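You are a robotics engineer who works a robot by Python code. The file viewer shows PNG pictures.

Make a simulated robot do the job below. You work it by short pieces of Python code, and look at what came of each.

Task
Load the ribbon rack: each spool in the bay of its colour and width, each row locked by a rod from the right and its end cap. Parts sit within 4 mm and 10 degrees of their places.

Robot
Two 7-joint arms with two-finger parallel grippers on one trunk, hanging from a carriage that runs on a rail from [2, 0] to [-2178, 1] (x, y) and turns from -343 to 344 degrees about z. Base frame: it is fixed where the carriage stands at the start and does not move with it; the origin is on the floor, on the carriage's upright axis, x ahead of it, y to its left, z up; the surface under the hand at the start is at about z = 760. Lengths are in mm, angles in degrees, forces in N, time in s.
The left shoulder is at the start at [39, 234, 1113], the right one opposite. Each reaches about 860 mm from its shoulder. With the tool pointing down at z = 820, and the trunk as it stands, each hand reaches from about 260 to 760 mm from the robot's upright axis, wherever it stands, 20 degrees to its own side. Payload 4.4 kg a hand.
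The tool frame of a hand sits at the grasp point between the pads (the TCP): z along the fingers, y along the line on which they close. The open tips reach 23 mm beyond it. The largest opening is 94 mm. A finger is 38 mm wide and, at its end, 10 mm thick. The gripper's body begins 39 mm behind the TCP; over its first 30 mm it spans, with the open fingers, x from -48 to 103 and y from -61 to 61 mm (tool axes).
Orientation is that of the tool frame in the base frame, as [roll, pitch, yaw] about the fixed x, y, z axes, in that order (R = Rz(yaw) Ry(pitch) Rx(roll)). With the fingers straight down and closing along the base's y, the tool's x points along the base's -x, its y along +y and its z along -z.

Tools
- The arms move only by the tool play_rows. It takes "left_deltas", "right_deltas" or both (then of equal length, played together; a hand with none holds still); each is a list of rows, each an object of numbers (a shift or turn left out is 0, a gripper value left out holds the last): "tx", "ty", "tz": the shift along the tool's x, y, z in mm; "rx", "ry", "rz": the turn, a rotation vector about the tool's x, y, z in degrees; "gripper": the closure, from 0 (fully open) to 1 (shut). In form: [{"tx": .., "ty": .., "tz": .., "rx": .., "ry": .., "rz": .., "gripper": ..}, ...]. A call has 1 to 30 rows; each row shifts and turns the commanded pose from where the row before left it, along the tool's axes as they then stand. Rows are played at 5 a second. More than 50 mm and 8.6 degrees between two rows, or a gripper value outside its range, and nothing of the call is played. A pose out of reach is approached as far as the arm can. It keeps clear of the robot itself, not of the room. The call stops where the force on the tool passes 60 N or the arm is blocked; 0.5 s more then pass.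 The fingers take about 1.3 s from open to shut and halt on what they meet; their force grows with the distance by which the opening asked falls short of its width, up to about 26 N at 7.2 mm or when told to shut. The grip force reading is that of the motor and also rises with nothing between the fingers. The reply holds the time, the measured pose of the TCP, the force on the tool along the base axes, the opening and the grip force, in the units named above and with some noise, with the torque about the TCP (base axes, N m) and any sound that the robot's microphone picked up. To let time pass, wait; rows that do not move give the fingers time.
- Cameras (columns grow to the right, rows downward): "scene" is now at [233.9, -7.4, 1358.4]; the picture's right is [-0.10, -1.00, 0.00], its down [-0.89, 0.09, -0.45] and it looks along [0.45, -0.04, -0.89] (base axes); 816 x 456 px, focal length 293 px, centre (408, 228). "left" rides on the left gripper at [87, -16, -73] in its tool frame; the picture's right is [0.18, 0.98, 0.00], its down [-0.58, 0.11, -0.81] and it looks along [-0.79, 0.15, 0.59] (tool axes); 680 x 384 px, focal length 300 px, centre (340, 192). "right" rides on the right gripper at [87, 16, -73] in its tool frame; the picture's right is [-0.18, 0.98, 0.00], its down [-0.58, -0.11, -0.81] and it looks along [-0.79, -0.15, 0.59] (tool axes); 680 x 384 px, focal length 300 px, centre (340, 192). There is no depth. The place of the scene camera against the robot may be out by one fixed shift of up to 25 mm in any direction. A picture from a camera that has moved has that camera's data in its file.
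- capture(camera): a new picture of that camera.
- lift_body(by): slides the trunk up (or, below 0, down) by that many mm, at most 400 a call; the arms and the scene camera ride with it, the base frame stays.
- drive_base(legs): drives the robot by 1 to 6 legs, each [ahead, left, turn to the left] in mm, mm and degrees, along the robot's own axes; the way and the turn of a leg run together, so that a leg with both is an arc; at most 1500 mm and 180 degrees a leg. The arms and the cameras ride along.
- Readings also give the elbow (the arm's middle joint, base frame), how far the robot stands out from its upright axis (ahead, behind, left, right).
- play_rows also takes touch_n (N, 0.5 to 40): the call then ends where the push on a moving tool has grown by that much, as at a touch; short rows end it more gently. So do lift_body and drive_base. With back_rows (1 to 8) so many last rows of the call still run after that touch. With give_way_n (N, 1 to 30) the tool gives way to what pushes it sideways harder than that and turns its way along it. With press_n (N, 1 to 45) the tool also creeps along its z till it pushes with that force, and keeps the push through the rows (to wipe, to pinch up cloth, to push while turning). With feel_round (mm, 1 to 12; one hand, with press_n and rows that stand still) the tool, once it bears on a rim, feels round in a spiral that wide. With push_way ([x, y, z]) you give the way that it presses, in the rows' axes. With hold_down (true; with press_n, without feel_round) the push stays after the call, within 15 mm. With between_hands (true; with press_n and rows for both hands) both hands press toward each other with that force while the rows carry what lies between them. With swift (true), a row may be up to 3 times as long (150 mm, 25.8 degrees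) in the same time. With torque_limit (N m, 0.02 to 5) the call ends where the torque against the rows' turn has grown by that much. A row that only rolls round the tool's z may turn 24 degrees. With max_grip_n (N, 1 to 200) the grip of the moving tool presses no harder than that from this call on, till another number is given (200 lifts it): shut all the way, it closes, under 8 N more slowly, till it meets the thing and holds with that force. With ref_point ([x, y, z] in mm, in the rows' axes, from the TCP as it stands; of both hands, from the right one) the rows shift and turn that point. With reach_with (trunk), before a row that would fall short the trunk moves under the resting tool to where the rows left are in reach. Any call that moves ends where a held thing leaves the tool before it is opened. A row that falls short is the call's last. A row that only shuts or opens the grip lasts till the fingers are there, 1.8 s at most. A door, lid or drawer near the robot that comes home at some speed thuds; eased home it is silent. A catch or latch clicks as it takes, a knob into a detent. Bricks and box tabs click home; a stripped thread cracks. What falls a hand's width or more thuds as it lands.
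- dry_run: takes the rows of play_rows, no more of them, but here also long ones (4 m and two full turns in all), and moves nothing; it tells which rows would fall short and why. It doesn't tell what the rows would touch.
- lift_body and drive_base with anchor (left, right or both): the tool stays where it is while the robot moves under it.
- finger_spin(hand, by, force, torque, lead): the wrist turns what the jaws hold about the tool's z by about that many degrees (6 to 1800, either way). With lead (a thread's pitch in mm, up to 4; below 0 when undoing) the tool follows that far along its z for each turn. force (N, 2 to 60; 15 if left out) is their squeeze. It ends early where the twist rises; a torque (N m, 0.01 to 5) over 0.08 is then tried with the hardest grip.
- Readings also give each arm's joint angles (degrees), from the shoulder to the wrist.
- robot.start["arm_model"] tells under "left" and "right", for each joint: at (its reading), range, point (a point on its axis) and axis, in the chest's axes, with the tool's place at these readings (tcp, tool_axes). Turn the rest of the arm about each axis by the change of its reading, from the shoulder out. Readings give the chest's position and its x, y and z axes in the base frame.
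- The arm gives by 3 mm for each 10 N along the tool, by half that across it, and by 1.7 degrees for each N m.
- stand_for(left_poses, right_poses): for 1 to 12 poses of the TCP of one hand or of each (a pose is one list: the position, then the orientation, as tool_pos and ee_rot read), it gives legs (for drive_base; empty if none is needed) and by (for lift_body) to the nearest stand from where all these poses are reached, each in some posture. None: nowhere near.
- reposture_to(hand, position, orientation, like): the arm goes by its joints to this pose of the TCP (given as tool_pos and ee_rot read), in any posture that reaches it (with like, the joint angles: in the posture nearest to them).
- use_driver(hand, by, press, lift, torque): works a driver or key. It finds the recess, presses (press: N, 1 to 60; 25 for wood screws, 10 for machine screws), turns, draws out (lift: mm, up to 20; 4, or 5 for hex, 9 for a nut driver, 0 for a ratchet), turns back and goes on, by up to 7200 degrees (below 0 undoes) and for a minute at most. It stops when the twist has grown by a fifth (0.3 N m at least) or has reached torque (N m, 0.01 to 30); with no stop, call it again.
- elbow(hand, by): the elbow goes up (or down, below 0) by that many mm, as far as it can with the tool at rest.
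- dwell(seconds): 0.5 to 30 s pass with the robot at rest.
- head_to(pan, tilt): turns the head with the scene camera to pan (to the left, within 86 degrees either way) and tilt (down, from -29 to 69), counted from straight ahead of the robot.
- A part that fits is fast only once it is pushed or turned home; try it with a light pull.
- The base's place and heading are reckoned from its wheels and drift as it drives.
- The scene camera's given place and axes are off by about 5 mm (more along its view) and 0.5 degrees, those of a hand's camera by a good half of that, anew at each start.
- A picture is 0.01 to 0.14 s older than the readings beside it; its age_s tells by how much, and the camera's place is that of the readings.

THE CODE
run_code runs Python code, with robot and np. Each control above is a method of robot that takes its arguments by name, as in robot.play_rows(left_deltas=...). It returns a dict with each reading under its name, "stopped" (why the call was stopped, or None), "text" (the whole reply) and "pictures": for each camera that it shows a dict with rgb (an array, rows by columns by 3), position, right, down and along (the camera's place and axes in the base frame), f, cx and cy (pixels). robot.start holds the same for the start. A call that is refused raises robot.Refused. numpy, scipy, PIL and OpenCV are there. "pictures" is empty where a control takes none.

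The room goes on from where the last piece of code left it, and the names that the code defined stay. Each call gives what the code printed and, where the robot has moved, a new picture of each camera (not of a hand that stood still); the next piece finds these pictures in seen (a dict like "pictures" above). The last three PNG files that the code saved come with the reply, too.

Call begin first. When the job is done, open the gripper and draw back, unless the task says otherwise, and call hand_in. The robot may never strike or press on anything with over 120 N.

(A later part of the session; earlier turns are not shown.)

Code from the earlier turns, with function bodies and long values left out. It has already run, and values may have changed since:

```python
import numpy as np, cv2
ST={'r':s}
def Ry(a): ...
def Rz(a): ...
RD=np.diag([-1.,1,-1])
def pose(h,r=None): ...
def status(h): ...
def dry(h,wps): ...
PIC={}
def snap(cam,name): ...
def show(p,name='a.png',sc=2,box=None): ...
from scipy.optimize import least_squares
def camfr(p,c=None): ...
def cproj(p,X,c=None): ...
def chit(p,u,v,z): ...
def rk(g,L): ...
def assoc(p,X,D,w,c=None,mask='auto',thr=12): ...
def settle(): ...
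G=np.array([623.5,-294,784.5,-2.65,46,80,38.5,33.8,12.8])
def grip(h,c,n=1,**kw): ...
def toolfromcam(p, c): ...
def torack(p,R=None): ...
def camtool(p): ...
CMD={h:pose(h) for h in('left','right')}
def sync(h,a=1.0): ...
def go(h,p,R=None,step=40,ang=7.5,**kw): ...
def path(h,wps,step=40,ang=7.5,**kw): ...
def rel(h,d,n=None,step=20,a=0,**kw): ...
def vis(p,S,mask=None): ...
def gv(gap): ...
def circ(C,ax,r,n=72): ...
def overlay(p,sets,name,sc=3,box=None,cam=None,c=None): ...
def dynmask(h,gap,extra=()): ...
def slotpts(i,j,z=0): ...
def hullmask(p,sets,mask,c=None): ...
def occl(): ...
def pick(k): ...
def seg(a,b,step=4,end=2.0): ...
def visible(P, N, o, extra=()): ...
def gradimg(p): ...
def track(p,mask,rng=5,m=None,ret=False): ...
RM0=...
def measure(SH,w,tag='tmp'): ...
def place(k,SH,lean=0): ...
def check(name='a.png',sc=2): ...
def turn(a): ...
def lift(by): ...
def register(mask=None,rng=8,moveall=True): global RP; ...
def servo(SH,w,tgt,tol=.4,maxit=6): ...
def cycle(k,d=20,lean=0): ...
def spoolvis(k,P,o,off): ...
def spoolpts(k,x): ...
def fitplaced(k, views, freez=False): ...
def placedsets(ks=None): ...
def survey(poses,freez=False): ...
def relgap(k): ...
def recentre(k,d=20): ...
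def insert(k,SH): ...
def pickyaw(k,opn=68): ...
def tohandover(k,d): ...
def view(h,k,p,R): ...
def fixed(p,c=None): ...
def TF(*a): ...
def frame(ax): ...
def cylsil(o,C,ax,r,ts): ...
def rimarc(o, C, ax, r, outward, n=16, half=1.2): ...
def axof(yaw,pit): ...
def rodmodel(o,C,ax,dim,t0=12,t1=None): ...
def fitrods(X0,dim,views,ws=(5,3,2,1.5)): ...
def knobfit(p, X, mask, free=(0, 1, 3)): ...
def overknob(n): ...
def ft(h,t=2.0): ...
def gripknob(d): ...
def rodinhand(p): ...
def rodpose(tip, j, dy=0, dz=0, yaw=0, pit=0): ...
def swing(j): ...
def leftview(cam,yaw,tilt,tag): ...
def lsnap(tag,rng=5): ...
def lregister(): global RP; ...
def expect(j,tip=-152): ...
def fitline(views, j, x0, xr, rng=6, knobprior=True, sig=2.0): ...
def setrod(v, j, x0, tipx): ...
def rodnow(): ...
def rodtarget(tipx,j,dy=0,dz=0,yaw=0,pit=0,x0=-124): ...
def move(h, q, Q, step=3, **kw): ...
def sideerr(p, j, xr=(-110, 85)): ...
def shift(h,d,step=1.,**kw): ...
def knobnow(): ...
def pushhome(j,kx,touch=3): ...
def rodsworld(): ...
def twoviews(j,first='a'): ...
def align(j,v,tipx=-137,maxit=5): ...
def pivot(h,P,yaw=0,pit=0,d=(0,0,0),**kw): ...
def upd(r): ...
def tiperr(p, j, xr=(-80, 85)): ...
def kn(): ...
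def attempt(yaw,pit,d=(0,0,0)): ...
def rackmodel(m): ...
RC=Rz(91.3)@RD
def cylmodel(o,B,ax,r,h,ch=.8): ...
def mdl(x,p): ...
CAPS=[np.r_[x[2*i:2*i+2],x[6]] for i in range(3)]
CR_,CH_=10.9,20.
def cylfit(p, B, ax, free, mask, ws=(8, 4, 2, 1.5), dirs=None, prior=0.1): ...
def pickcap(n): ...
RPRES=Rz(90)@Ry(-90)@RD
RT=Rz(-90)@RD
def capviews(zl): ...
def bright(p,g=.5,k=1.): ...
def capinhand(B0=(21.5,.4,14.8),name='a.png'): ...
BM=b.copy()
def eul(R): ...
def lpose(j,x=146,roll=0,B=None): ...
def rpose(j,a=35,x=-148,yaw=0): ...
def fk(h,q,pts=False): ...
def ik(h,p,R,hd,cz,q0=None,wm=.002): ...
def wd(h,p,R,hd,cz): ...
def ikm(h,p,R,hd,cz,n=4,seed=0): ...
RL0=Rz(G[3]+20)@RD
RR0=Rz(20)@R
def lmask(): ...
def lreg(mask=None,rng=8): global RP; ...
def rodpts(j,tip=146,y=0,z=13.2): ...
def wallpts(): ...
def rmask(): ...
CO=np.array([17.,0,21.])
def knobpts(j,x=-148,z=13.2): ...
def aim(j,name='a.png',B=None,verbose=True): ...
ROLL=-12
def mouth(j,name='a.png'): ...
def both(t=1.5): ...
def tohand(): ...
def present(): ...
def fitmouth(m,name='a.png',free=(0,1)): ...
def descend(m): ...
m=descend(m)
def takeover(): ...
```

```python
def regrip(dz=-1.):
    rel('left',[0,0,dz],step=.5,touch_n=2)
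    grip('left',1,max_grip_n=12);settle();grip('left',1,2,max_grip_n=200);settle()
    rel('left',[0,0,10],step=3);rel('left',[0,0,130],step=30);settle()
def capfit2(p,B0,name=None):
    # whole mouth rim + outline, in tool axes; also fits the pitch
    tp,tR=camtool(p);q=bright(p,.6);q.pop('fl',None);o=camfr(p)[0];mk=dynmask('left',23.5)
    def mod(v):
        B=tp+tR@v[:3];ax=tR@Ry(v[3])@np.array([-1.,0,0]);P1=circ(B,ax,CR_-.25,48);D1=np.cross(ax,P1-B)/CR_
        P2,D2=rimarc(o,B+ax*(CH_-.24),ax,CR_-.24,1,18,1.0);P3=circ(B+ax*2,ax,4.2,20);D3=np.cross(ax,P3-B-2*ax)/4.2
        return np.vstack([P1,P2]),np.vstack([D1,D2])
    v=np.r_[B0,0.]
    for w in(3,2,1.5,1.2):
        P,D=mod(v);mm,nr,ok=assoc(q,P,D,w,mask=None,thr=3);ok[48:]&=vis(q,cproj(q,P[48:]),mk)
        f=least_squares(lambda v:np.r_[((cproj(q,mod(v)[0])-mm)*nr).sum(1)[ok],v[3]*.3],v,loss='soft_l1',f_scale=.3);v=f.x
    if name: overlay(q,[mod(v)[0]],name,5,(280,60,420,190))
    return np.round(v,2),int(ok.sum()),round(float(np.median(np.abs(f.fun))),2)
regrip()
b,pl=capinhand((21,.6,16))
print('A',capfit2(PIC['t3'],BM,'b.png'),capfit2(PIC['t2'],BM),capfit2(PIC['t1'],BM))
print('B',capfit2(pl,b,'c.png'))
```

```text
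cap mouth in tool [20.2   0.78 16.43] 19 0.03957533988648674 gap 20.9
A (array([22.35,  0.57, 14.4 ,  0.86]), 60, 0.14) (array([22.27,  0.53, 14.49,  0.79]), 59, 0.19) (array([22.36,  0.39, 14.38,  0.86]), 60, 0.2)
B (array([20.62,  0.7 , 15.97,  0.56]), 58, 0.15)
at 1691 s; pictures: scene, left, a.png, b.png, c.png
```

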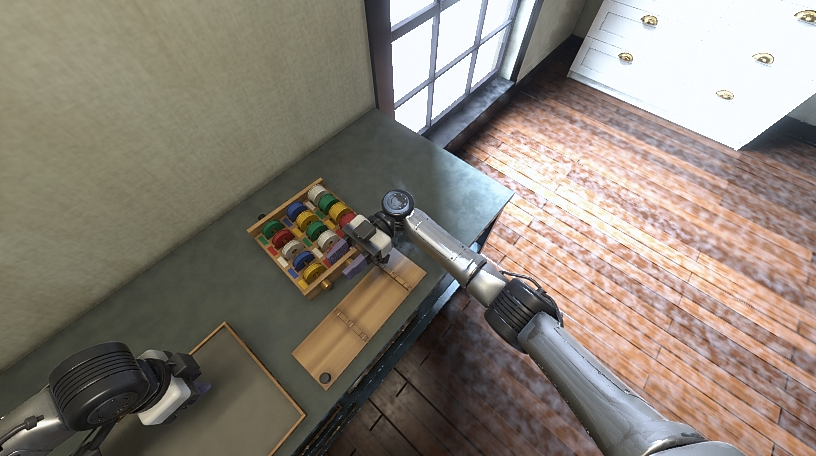

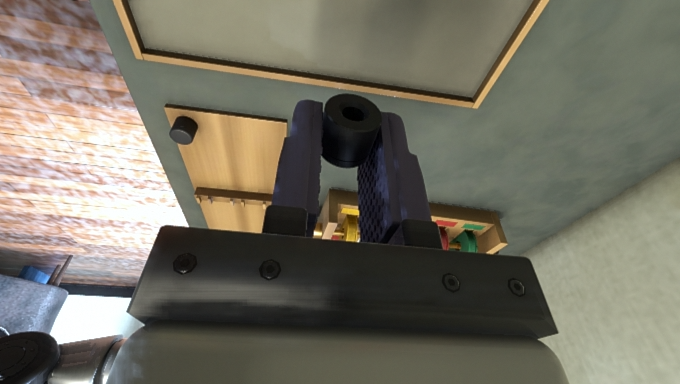

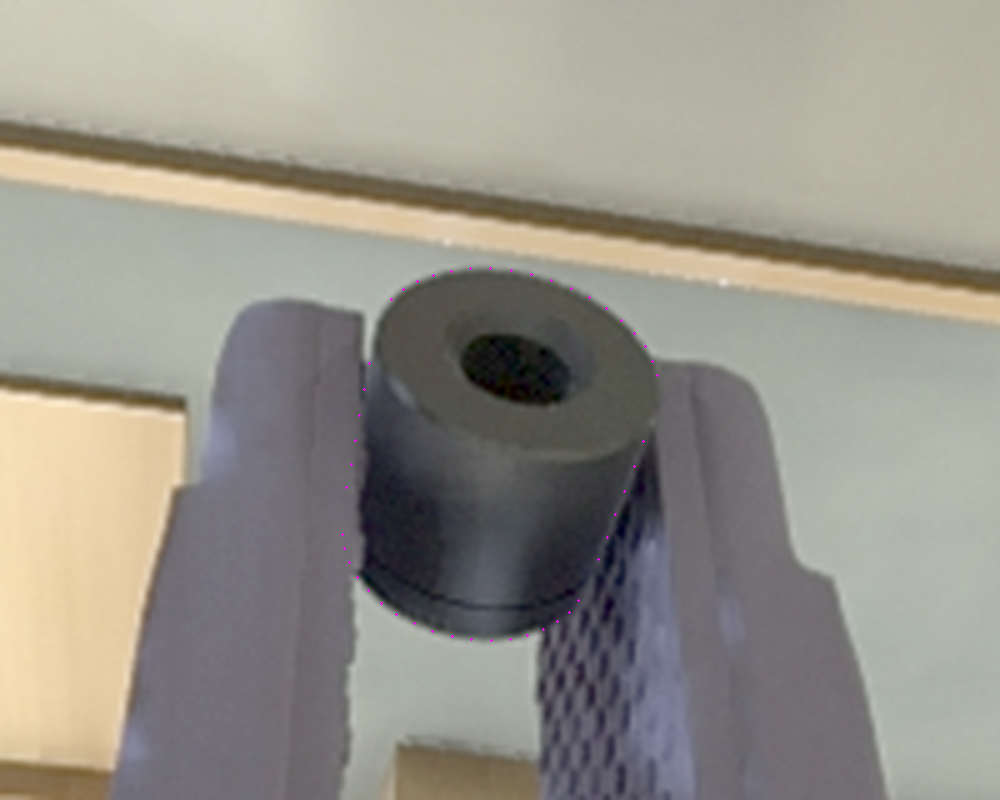

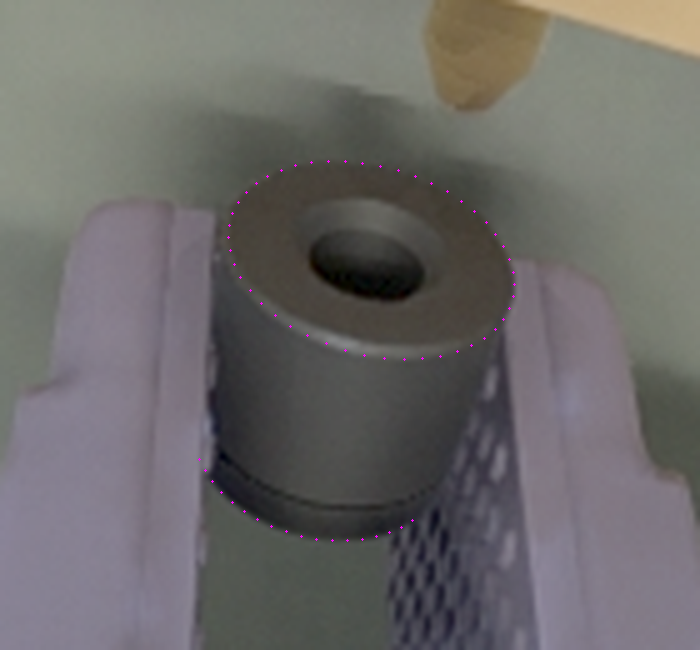

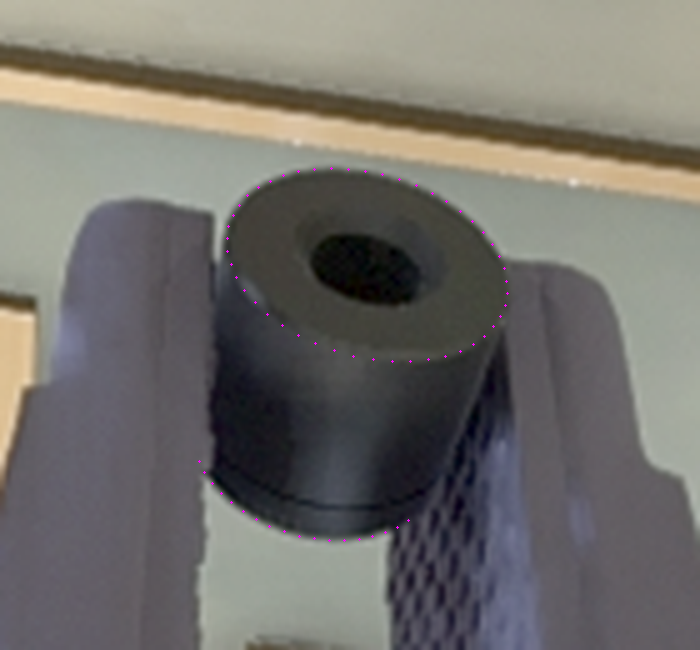

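```python
BM=np.array([20.1,.75,16.55])
def topress(j,hd,yaw=0):
    path('left',[([600,110,1030],RL0)]);
    wp=[([430,-260,1020],CMD['right'][1]),([470,-230,1030],RR0)];t=dry('right',wp);assert t.startswith('every'),t
    path('right',wp);grip('right',1,max_grip_n=20)
    turn(hd-ST['r']['robot x, y, heading'][2])
    lift(-90);upd(robot.lift_body(by=float(1062-ST['r']['chest position'][2]),anchor='both'));settle();sync('left');sync('right');print(ST['r']['chest position'])
    RL=lpose(j,roll=ROLL)[1];q=lpose(j,158,ROLL)[0]
    print(dry('left',[(rk(G,[10,80*j*.6,135]),RL),(q+[0,0,70],RL),(q,RL),lpose(j,130,ROLL)])[:600])
    q,R=rpose(j,yaw=yaw);print(dry('right',[(q+[-12,0,90],R),(q+[-15,0,0],R),(q+[5,0,0],R)])[:600])
topress(0,-63.5)
```

```text
base [0.6, -2.2, -63.4] [-2.1, -1.0, 1243.3]
chest [-0.9, -0.7, 1156.4]
[-0.5, -0.6, 1060.7]
every row is in reach
every row is in reach
at 1708 s; pictures: scene, right, left
```

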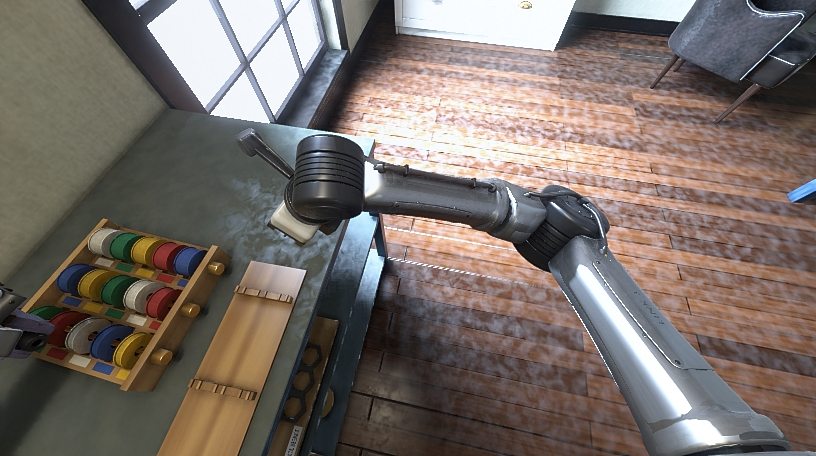

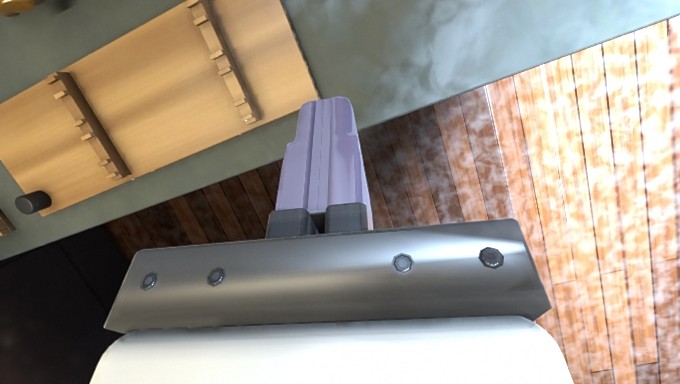

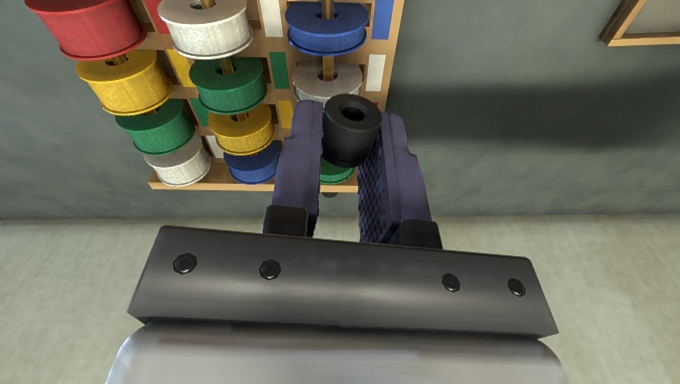

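```python
def lapproach(j):
    RL=lpose(j,roll=ROLL)[1]
    go('left',rk(G,[10,80*j*.6,135]),RL);lreg()
    q,R=lpose(j,158,ROLL)
    path('left',[(q+[-20,0,75],R)]);settle();p=snap('left','t1');c,n,e=track(p,lmask());qq,Q=toolfromcam(p,c);tp,tR=camtool(p);print('t1',n,round(e,2),qq+Q@BM,torack(tp+tR@BM),torack(CMD['left'][0]+CMD['left'][1]@BM))
    path('left',[(q+[0,0,60],R),(q+[0,0,32],R)])
    r=move('left',q,R,step=3,touch_n=2.5);assert not r['stopped'];settle();status('left')
    return aim(j)
d=lapproach(0)
p=PIC['k1']
for uv,z in(((578,108),775),((601,106),775),((576,277),775),((625,116),785),((594,120),785)): print(torack(chit(p,*uv,z)))
q,R=rpose(0);ex=Rz(G[3])@np.array([1.,0,0])
path('right',[(q-12*ex+[0,0,90],R),(q-10*ex+[0,0,40],R)]);settle()
p=snap('right','k1b');c,n,e=track(p,rmask());qq,Q=toolfromcam(p,c);tp,tR=camtool(p);print(n,e,'corner vis',qq+Q@CO,'kin',torack(tp+tR@CO))
overlay(p,[rk(G,rackmodel(RM0)[0])]+knobpts(0),'b.png',2,c=c)
```

```text
register 146 0.13 [0.72 0.21 0.79] 0.09
t1 60 0.08 [138.64  -0.64  86.52] [138.69  -0.73  87.34] [137.96  -0.55  88.17]
left pos [802.6, -298.8, 816.0] rot [-167.7, 0.0, 177.4] F [-0.5, -0.2, -0.1] T [0.0, 0.0, -0.01] gap 20.9 gf 25.3 
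   q [68.4, 51.1, -56.8, 44.0, 77.3, -81.9, 48.9] elb [584.4, -23.0, 976.7] t 1715.8
n 44 0.07 rod y -0.17 10 mouth-tip [11.94 -2.04  0.42] kin [11.25 -2.46  1.29] ang [-0.36 -0.11  0.05]
[-184.15  -45.92  -11.2 ]
[-184.7   -57.24  -11.2 ]
[-292.75  -54.42  -11.2 ]
[-189.86  -62.5    -1.2 ]
[-189.92  -48.22   -1.2 ]
67 0.18832134585159663 corner vis [-156.26    0.23   57.39] kin [-157.6     0.85   57.41]
at 1719 s; pictures: scene, right, left, a.png, b.png
```

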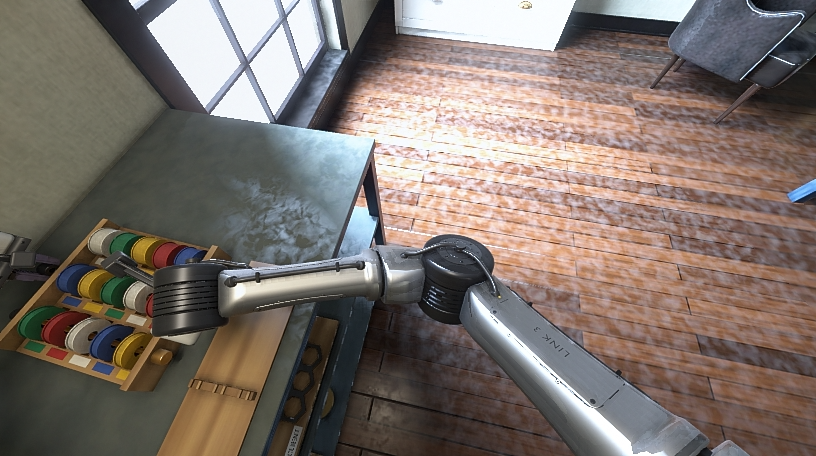

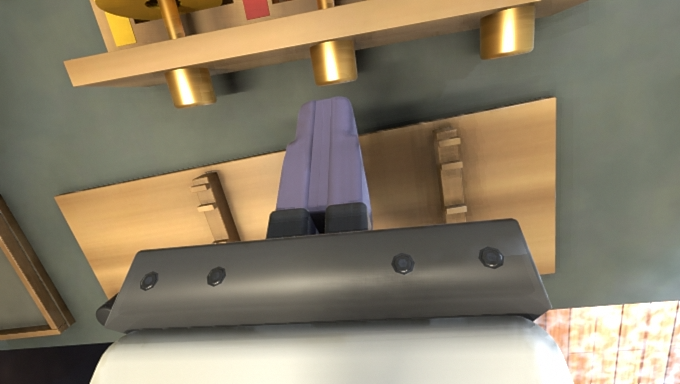

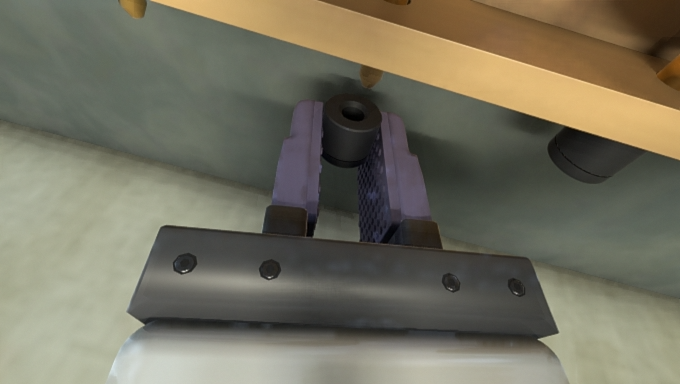

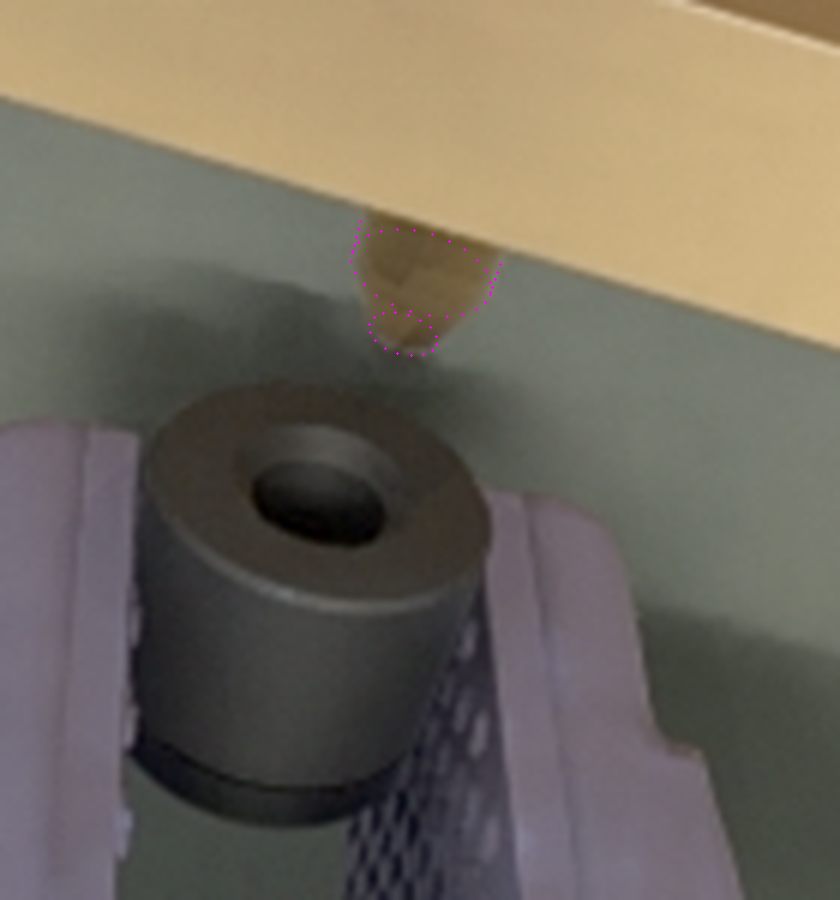

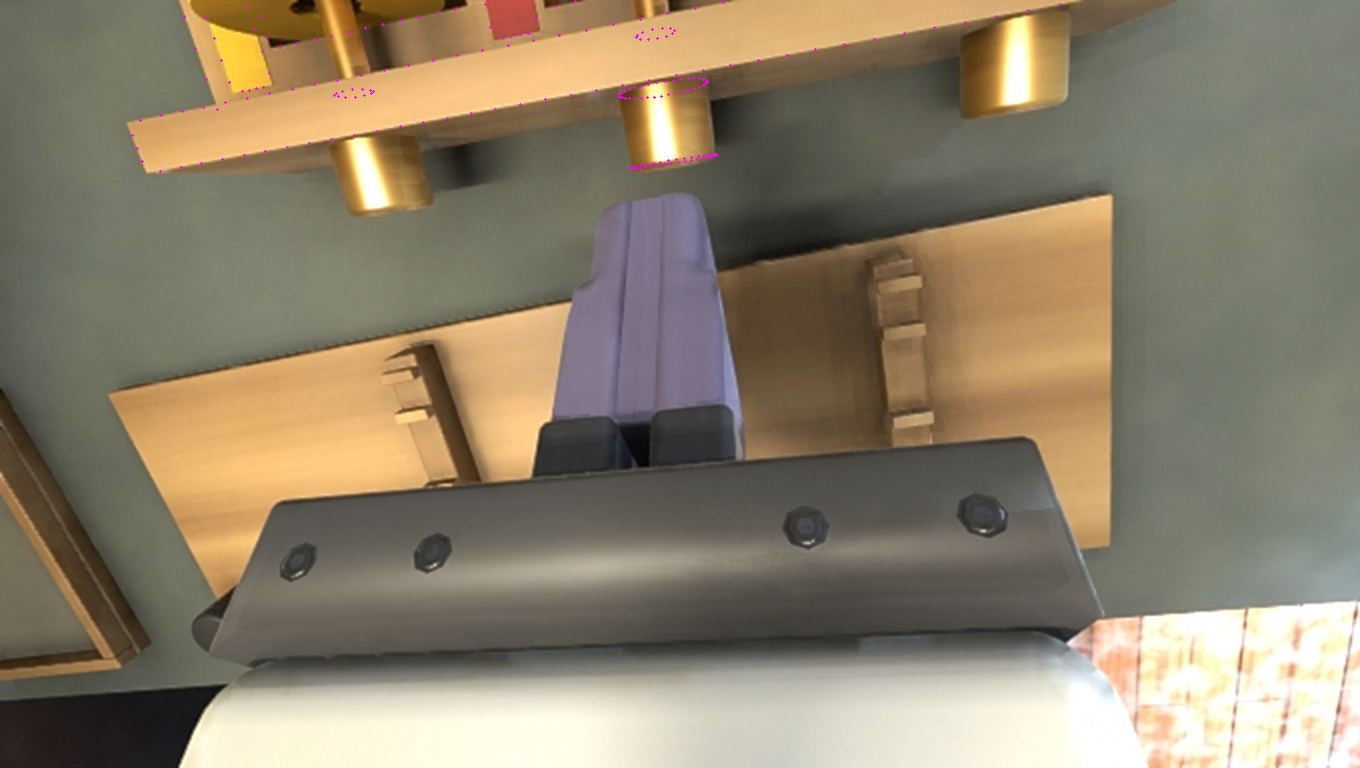

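```python
def rback(j,cv):
    # cv: present corner position as seen
    r=shift('right',[-156-cv[0],80*j-cv[1],14.5-cv[2]],step=3,touch_n=2.5);assert not r['stopped']
    r=shift('right',[11,0,0],step=.6,touch_n=1.5);both()
    p=snap('right','k3');show(p,'b.png',4,(220,0,440,180));return r['stopped']
print(rback(0,qq+Q@CO))
def lalign(j):
    d=aim(j)
    shift('left',[7-d[0],-d[1],.4-d[2]],step=2,touch_n=2);settle();d=aim(j)
    shift('left',[4-d[0],-.8*d[1],.8*(.4-d[2])],step=1.5,touch_n=2);settle();return aim(j)
d=lalign(0)
```

```text
STOPPED: stopped in row 11 (right hand): the force on the tool changed by as much as was asked; the
FL [-0.1 -0.1 -0.1] TL [-0.02, 0.03, -0.02] FR [ 0.1  0.1 -0.2] gap 20.9
stopped in row 11 (right hand): the force on the tool changed by as much as was asked; the commanded pose now lies on the row's line, as far along as the tool got
n 44 0.09 rod y 0.15 10 mouth-tip [11.99 -2.24  0.4 ] kin [11.25 -2.46  1.28] ang [-0.35 -0.12  0.06]
n 63 0.1 rod y 0.37 10 mouth-tip [ 7.12 -0.63  0.94] kin [ 7.68 -1.23  1.02] ang [-0.47 -0.14 -0.02]
n 67 0.11 rod y 0.51 10 mouth-tip [3.03 0.36 0.5 ] kin [3.8  1.07 0.76] ang [-0.32 -0.21  0.07]
at 1730 s; pictures: scene, right, left, b.png, a.png
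```

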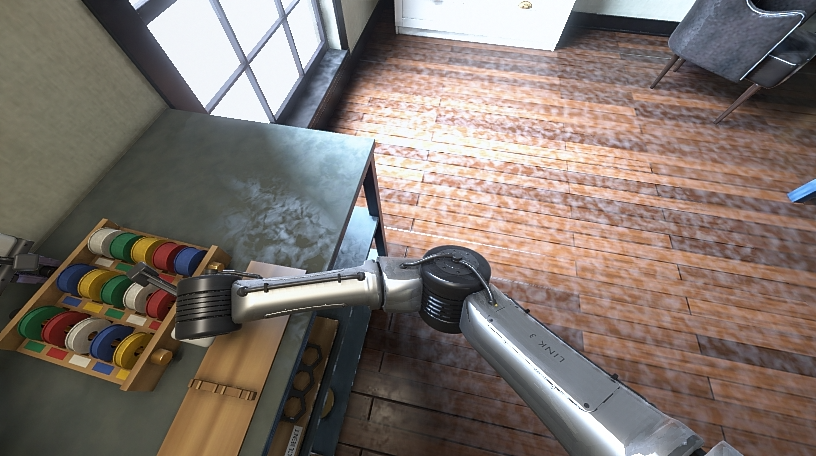

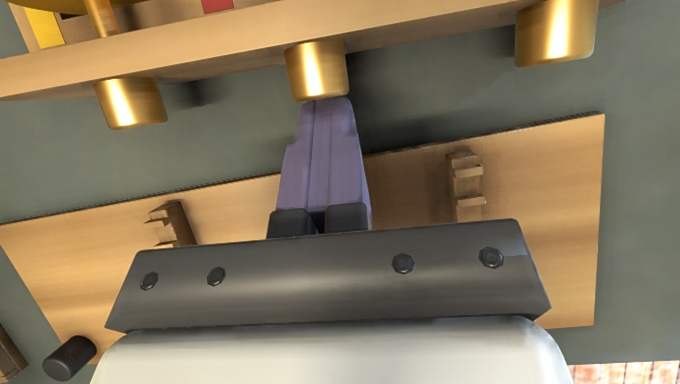

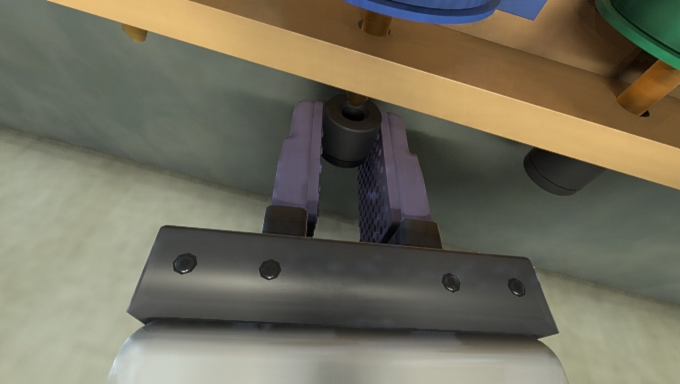

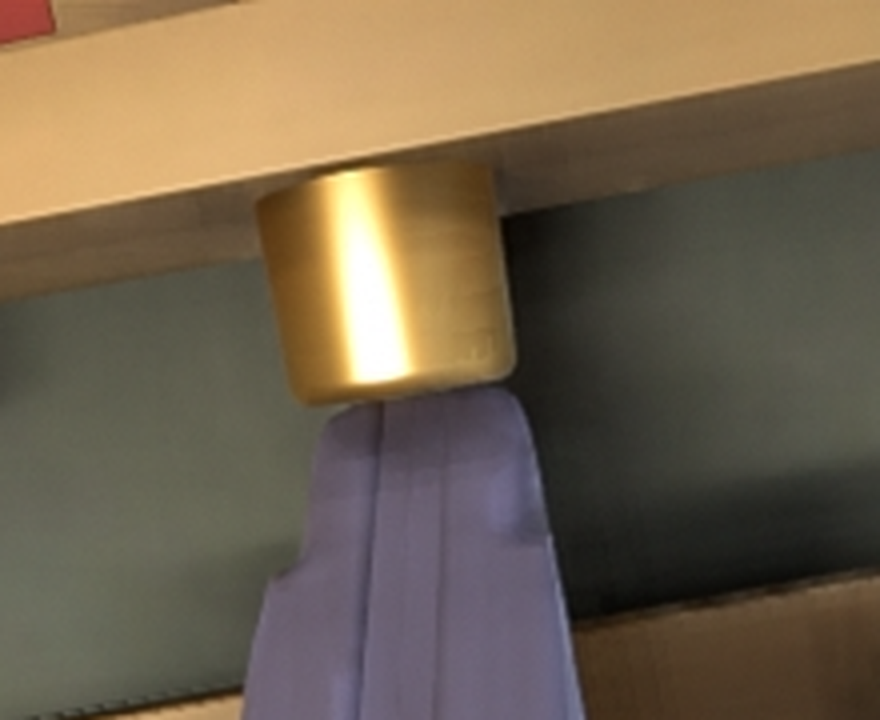

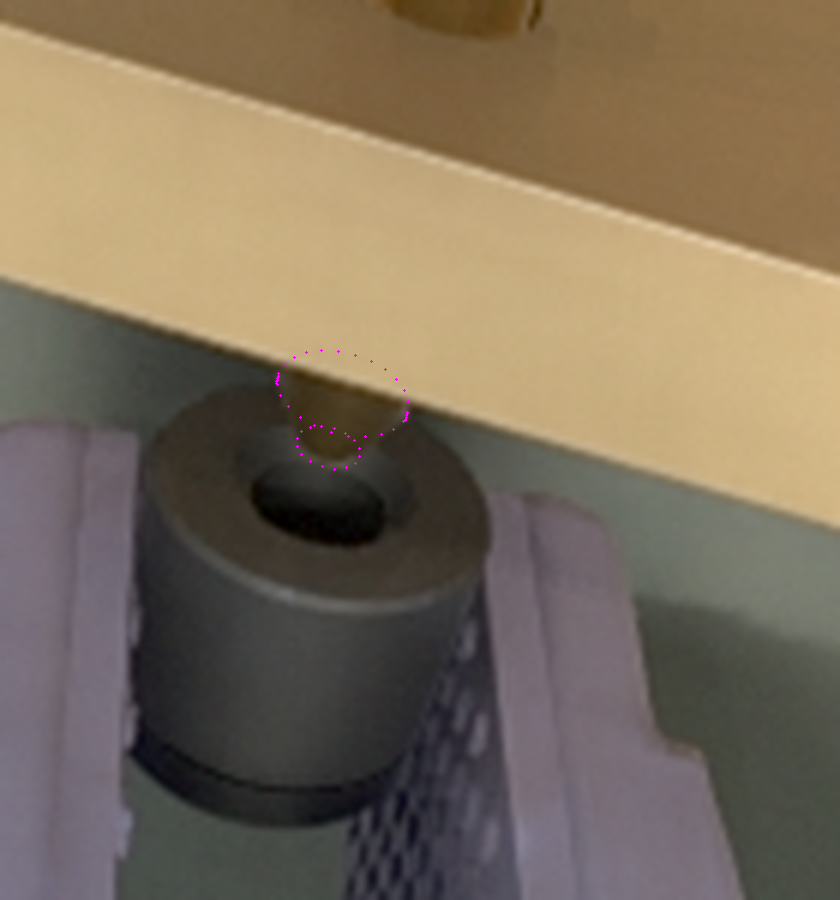

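```python
def slideon(j,dy=0,dz=0):
    shift('left',[-2.5,dy,dz],step=1,touch_n=2.5)
    for k in range(12):
        st=3 if k<4 else 1.2
        r=shift('left',[-st,0,0],step=.5 if k<4 else .3,touch_n=3);fl,fr=both(1);m=mouth(j)
        if r['stopped'] or np.linalg.norm(fl)>3: break
slideon(0,-.5)
```

```text
FL [-0.2 -0.2  0.2] TL [0.04, 0.02, 0.01] FR [-0.3 -0.1 -0.2] gap 20.9
  mouth vis [144.48  -0.14   0.37] 69 0.07 kin [144.65  -0.88   1.52] cmd [144.39   2.24  -0.33]
FL [-0.1 -0.  -0. ] TL [0.02, -0.03, 0.02] FR [-0.2 -0.1  0.3] gap 20.9
  mouth vis [141.78  -0.33  -0.05] 71 0.1 kin [141.89  -1.02   1.62] cmd [141.39   2.24  -0.33]
FL [-0.   0.  -0.7] TL [0.03, -0.01, -0.01] FR [ 0.2 -0.2 -0.1] gap 20.9
  mouth vis [139.3    0.04   0.22] 73 0.09 kin [140.01   0.95   0.15] cmd [138.39   2.24  -0.33]
FL [-0.2 -0.1 -0.4] TL [0.02, -0.03, -0.02] FR [-0.  -0.2  0.4] gap 20.9
  mouth vis [136.73   0.47  -0.11] 72 0.1 kin [136.85  -0.03   0.45] cmd [135.39   2.24  -0.33]
FL [ 0.2 -0.2  0. ] TL [-0.01, 0.01, 0.02] FR [-0.2  0.1  0.4] gap 20.9
  mouth vis [135.41   1.04  -0.47] 70 0.09 kin [135.35   0.47  -0.32] cmd [134.19   2.24  -0.33]
FL [-0.  -0.1 -0.3] TL [0.0, 0.0, -0.02] FR [0.2 0.1 0. ] gap 20.9
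  mouth vis [134.45   0.82  -0.69] 74 0.08 kin [134.12   0.93   0.64] cmd [132.99   2.24  -0.33]
FL [-0.4  0.1 -0.3] TL [0.0, -0.01, -0.03] FR [-0.2 -0.1  0.1] gap 20.9
  mouth vis [133.36   0.54  -0.71] 76 0.09 kin [132.28   0.65   1.25] cmd [131.79   2.24  -0.33]
  NEW heard snap
  TEXT: ['heard: snap']
FL [-0.6 -0.1  0.2] TL [0.01, 0.09, 0.0] FR [0.  0.  0.2] gap 20.9
  mouth vis [132.07   0.28  -0.71] 74 0.08 kin [132.27   0.25  -0.61] cmd [130.59   2.24  -0.33]
STOPPED: stopped in row 3 (left hand): the force on the tool changed by as much as was asked; the c
FL [0.4 0.1 0.1] TL [-0.04, 0.1, 0.04] FR [-0.4 -0.2 -0.1] gap 20.9
  mouth vis [131.87   0.85  -0.54] 74 0.1 kin [131.97   0.79  -0.33] cmd [130.59   2.24  -0.33]
at 1752 s; pictures: scene, left, a.png
```

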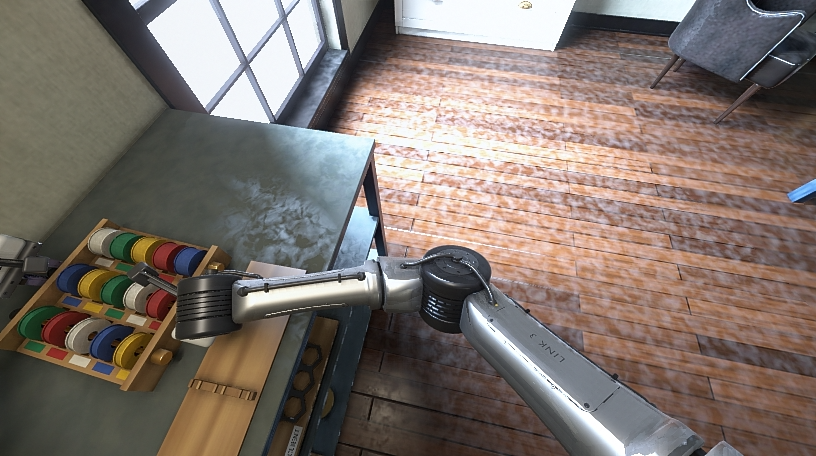

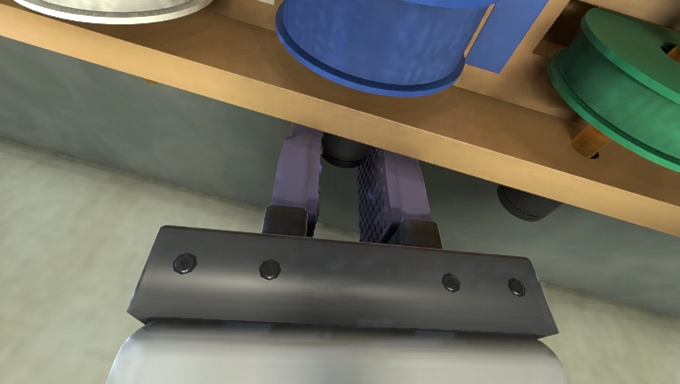

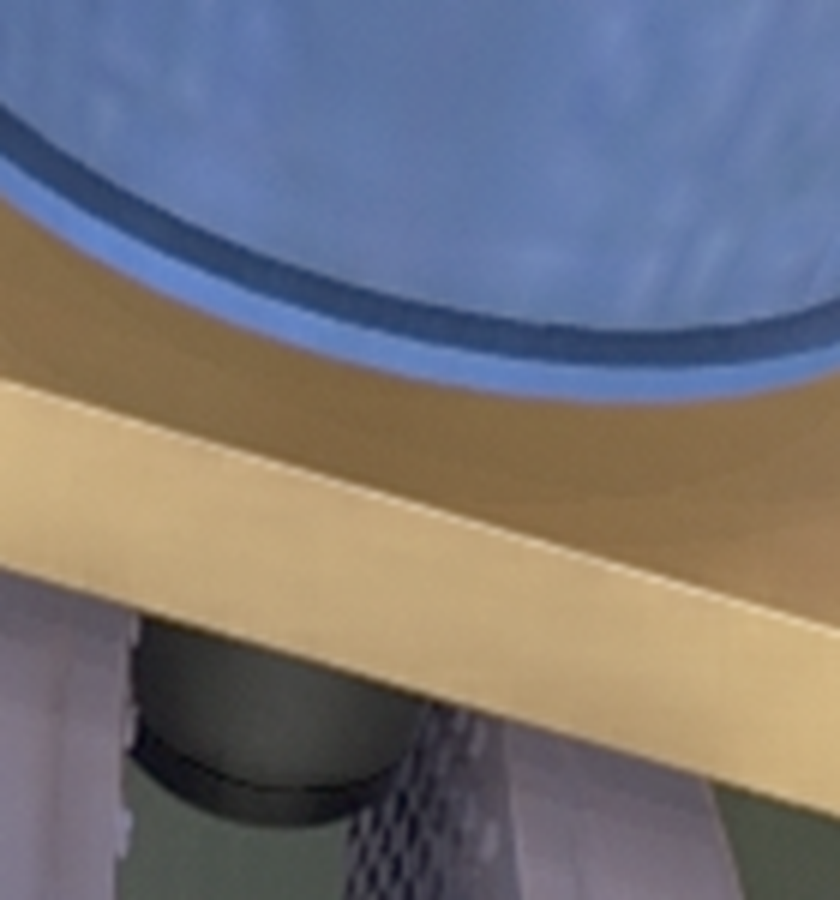

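```python
def pulltest(j):
    shift('right',[-5,0,0],step=1.5);both(1)
    for k in range(5):
        r=shift('left',[.8,0,0],step=.25,touch_n=2.5);fl,fr=both(1);m=mouth(j,None)
        if r['stopped'] or fl[0]<-2: break
    return m
def letgo(j):
    shift('left',[-.6,0,0],step=.3);both(1)
    grip('left',gv(40));settle()
    shift('left',[5,0,0],step=2,touch_n=3);shift('left',[6,0,45],step=6,touch_n=3);shift('left',[0,0,25],step=20)
    shift('right',[-3,0,20],step=5,touch_n=3);shift('right',[-10,0,100],step=30)
    q,R=lpose(j,110,ROLL);go('left',q+[0,0,105],R);settle();p=snap('left','c2');show(p,'b.png',2)
m=pulltest(0)
if m[0]<132.8: letgo(0)
```

```text
FL [-0.1  0.1 -0.3] TL [0.01, 0.08, 0.02] FR [ 0.1  0.  -0. ] gap 20.9
FL [-0.3  0.  -0. ] TL [0.01, 0.05, -0.01] FR [-0.2  0.2 -0.1] gap 20.9
  mouth vis [131.82   0.89  -0.6 ] 75 0.11 kin [132.7    1.55   0.13] cmd [131.39   2.24  -0.33]
FL [-2.1 -0.4  0.1] TL [-0.01, 0.08, 0.04] FR [-0.  -0.   0.1] gap 20.9
  mouth vis [132.12   0.88   0.02] 77 0.1 kin [132.72   1.48   0.51] cmd [132.19   2.24  -0.33]
FL [-3.  0. -0.] TL [0.04, 0.13, -0.03] FR [-0.2  0.2  0.2] gap 20.9
at 1771 s; pictures: scene, right, left, b.png
```

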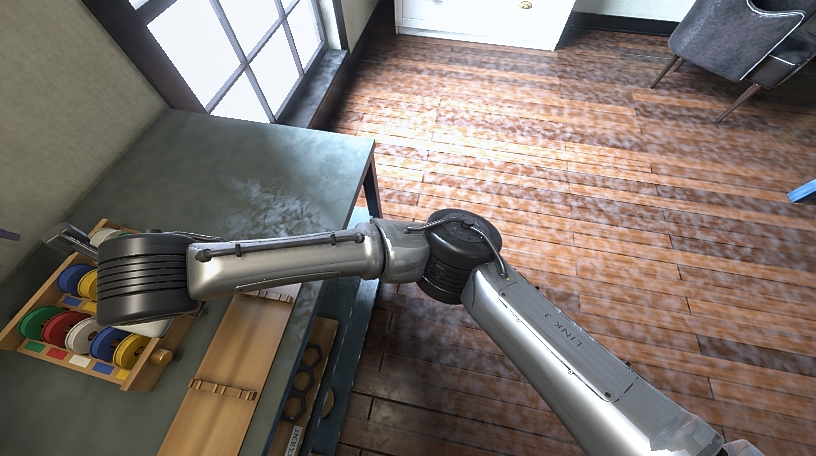

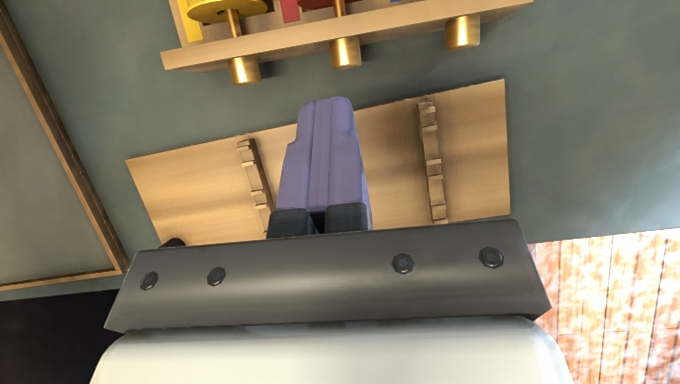

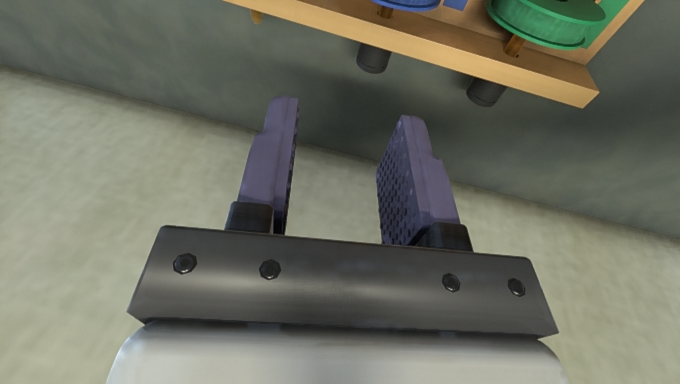

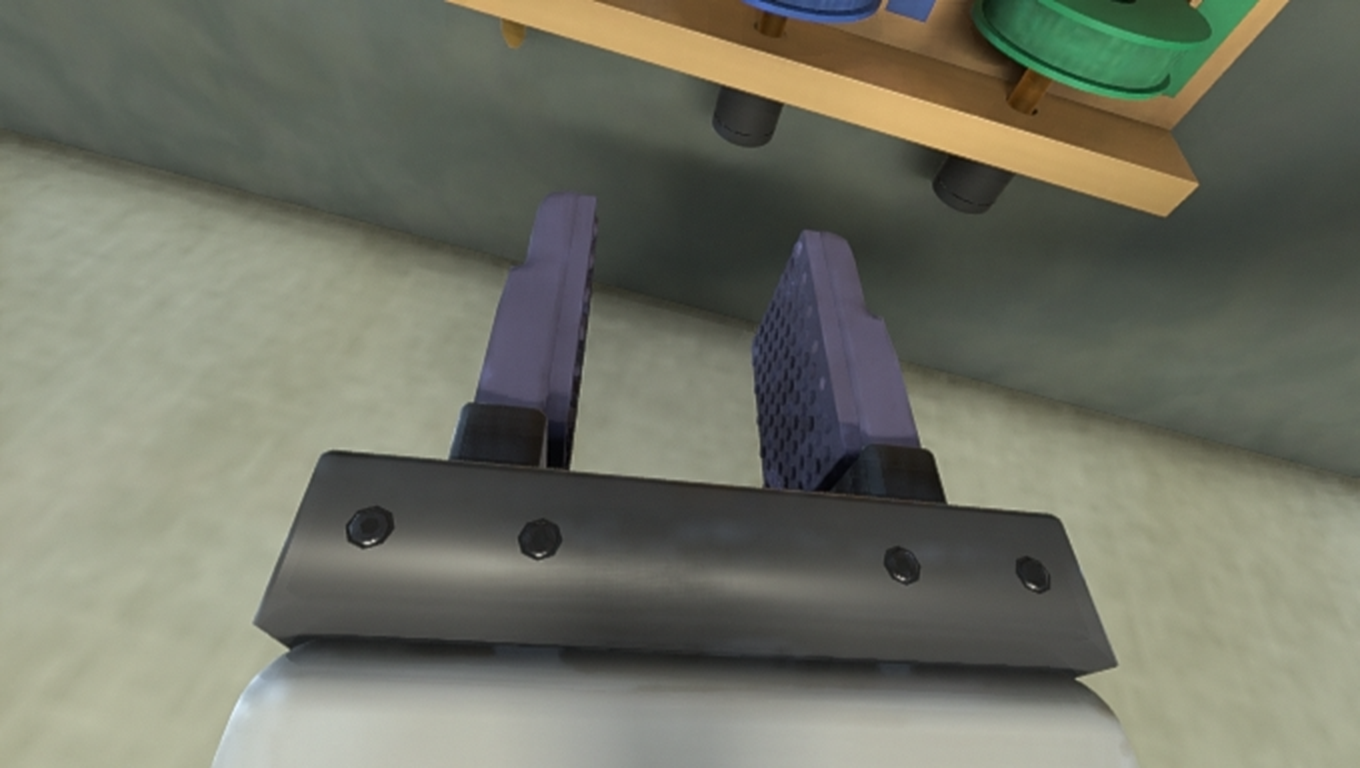

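```python
def tohand():
    dh=ST['r']['robot x, y, heading'][2]+56
    path('left',[(Rz(dh)@[600,-129,950],Rz(-5+dh)@RD)])
    path('right',[(Rz(dh)@[350,-380,950],Rz(dh)@CMD['right'][1])])
    lift(1243-ST['r']['chest position'][2]-80)
    upd(robot.lift_body(by=80.,anchor='both'));settle();sync('left');sync('right')
    turn(-33.4-ST['r']['robot x, y, heading'][2])
tohand()
B=CAPS[2];wp=[([400,-180,1000],RC)]
t=dry('right',wp+[([B[0],B[1],870],RC),([B[0],B[1],802],RC)]);print(t[:300]);assert t.startswith('every')
path('left',[([540,170,1030],RT)])
path('right',wp)
p=pickcap(2);status('right');show(p,'a.png',3,(180,20,500,260))
```

```text
chest [-1.6, 0.4, 1159.6]
base [-0.1, -0.6, -33.1] [-2.5, 0.4, 1242.0]
every row is in reach
cap [336.8  -62.98 768.3 ] 48 0.22 in tool [-0.71 -0.66 60.43]
gap 21.0
right pos [339.9, -65.4, 882.2] rot [179.9, 0.0, -88.9] F [1.0, 0.5, 0.5] T [0.03, 0.0, 0.01] gap 21.0 gf 11.8 
   q [57.5, -1.7, -92.4, 99.3, 57.9, -94.0, -23.8] elb [188.5, -354.5, 1039.3] t 1799.9
at 1800 s; pictures: scene, right, left, c.png, a.png
```

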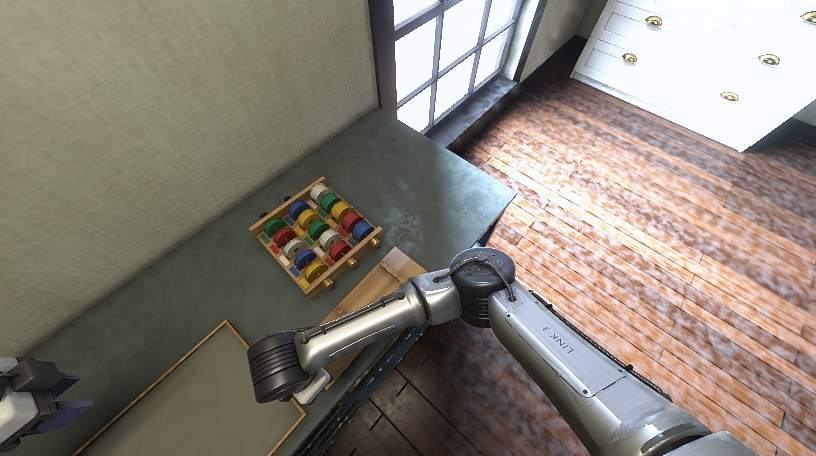

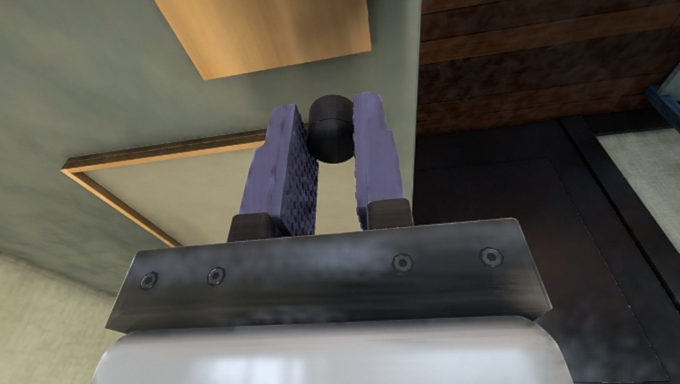

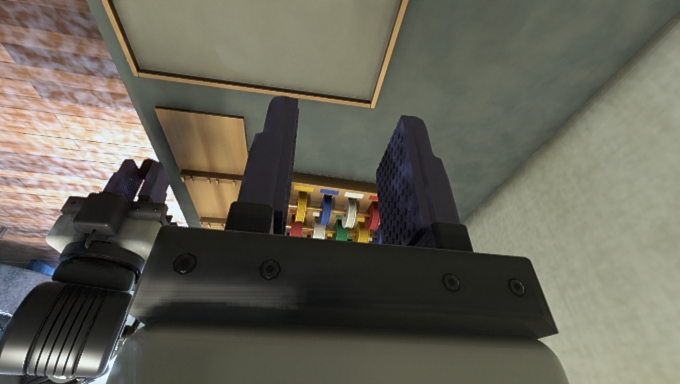

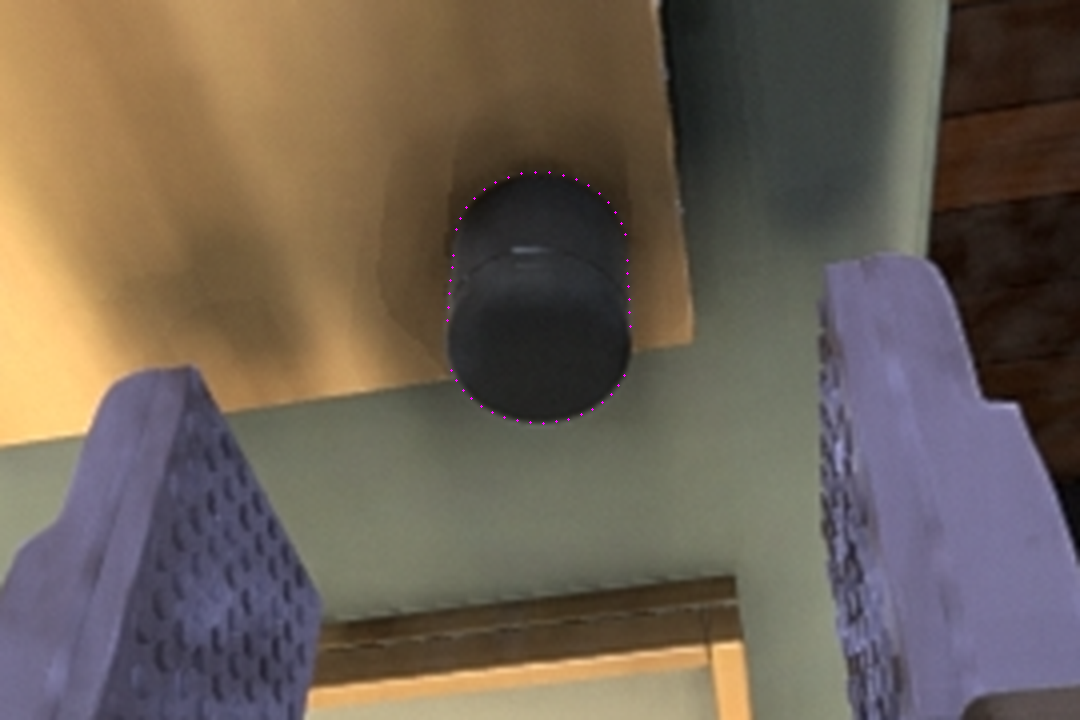

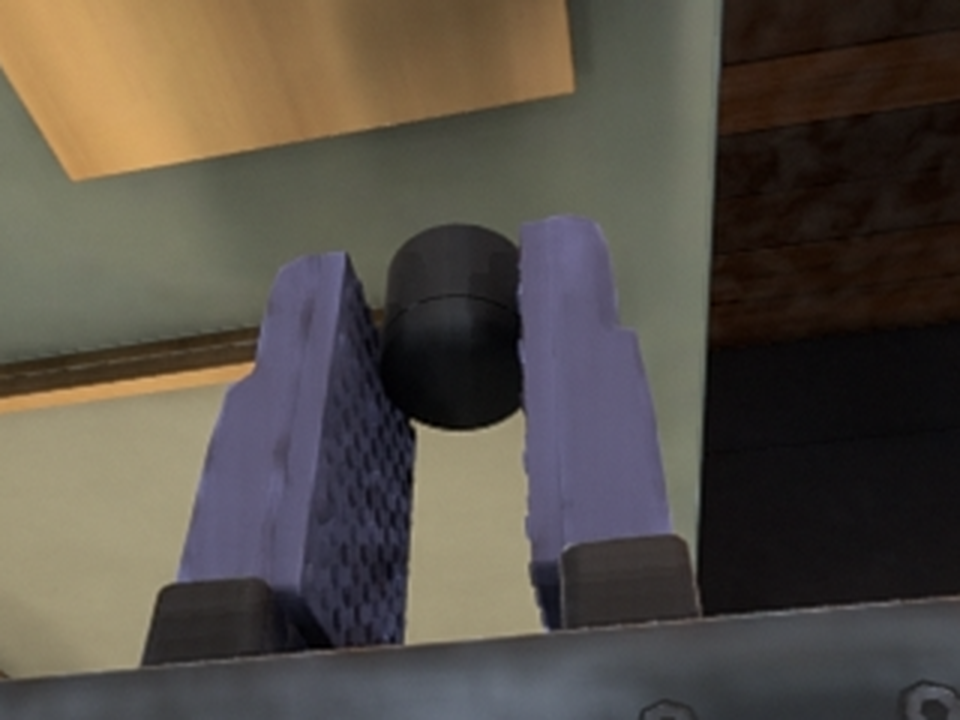

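```python
m=present()
m=fitmouth(m,'b.png')
```

```text
every row is in reach
left pos [429.2, -110.3, 1017.3] rot [179.7, 0.0, 89.8] F [-0.2, 0.6, 0.0] T [-0.01, -0.01, -0.03] gap 59.6 gf 0.1 
   q [65.5, 39.8, -72.1, 121.9, 74.7, -101.1, 20.7] elb [515.1, 197.3, 1124.2] t 1807.1
right pos [431.5, -153.5, 949.2] rot [-175.3, 89.7, -85.3] F [0.8, -0.1, 0.4] T [-0.01, 0.02, 0.01] gap 21.0 gf 12.2 
   q [37.2, 3.9, -48.2, 69.9, 118.2, -80.7, -86.0] elb [106.8, -351.7, 954.8] t 1807.1
in right tool [-0.19 -1.11 35.37] 21 0.09691478650702816
mouth in left tool by kinematics [-5.75  0.49 65.68]
mouth in left tool [-8.33  0.33 65.68] 37
at 1807 s; pictures: scene, right, left, a.png, b.png
```

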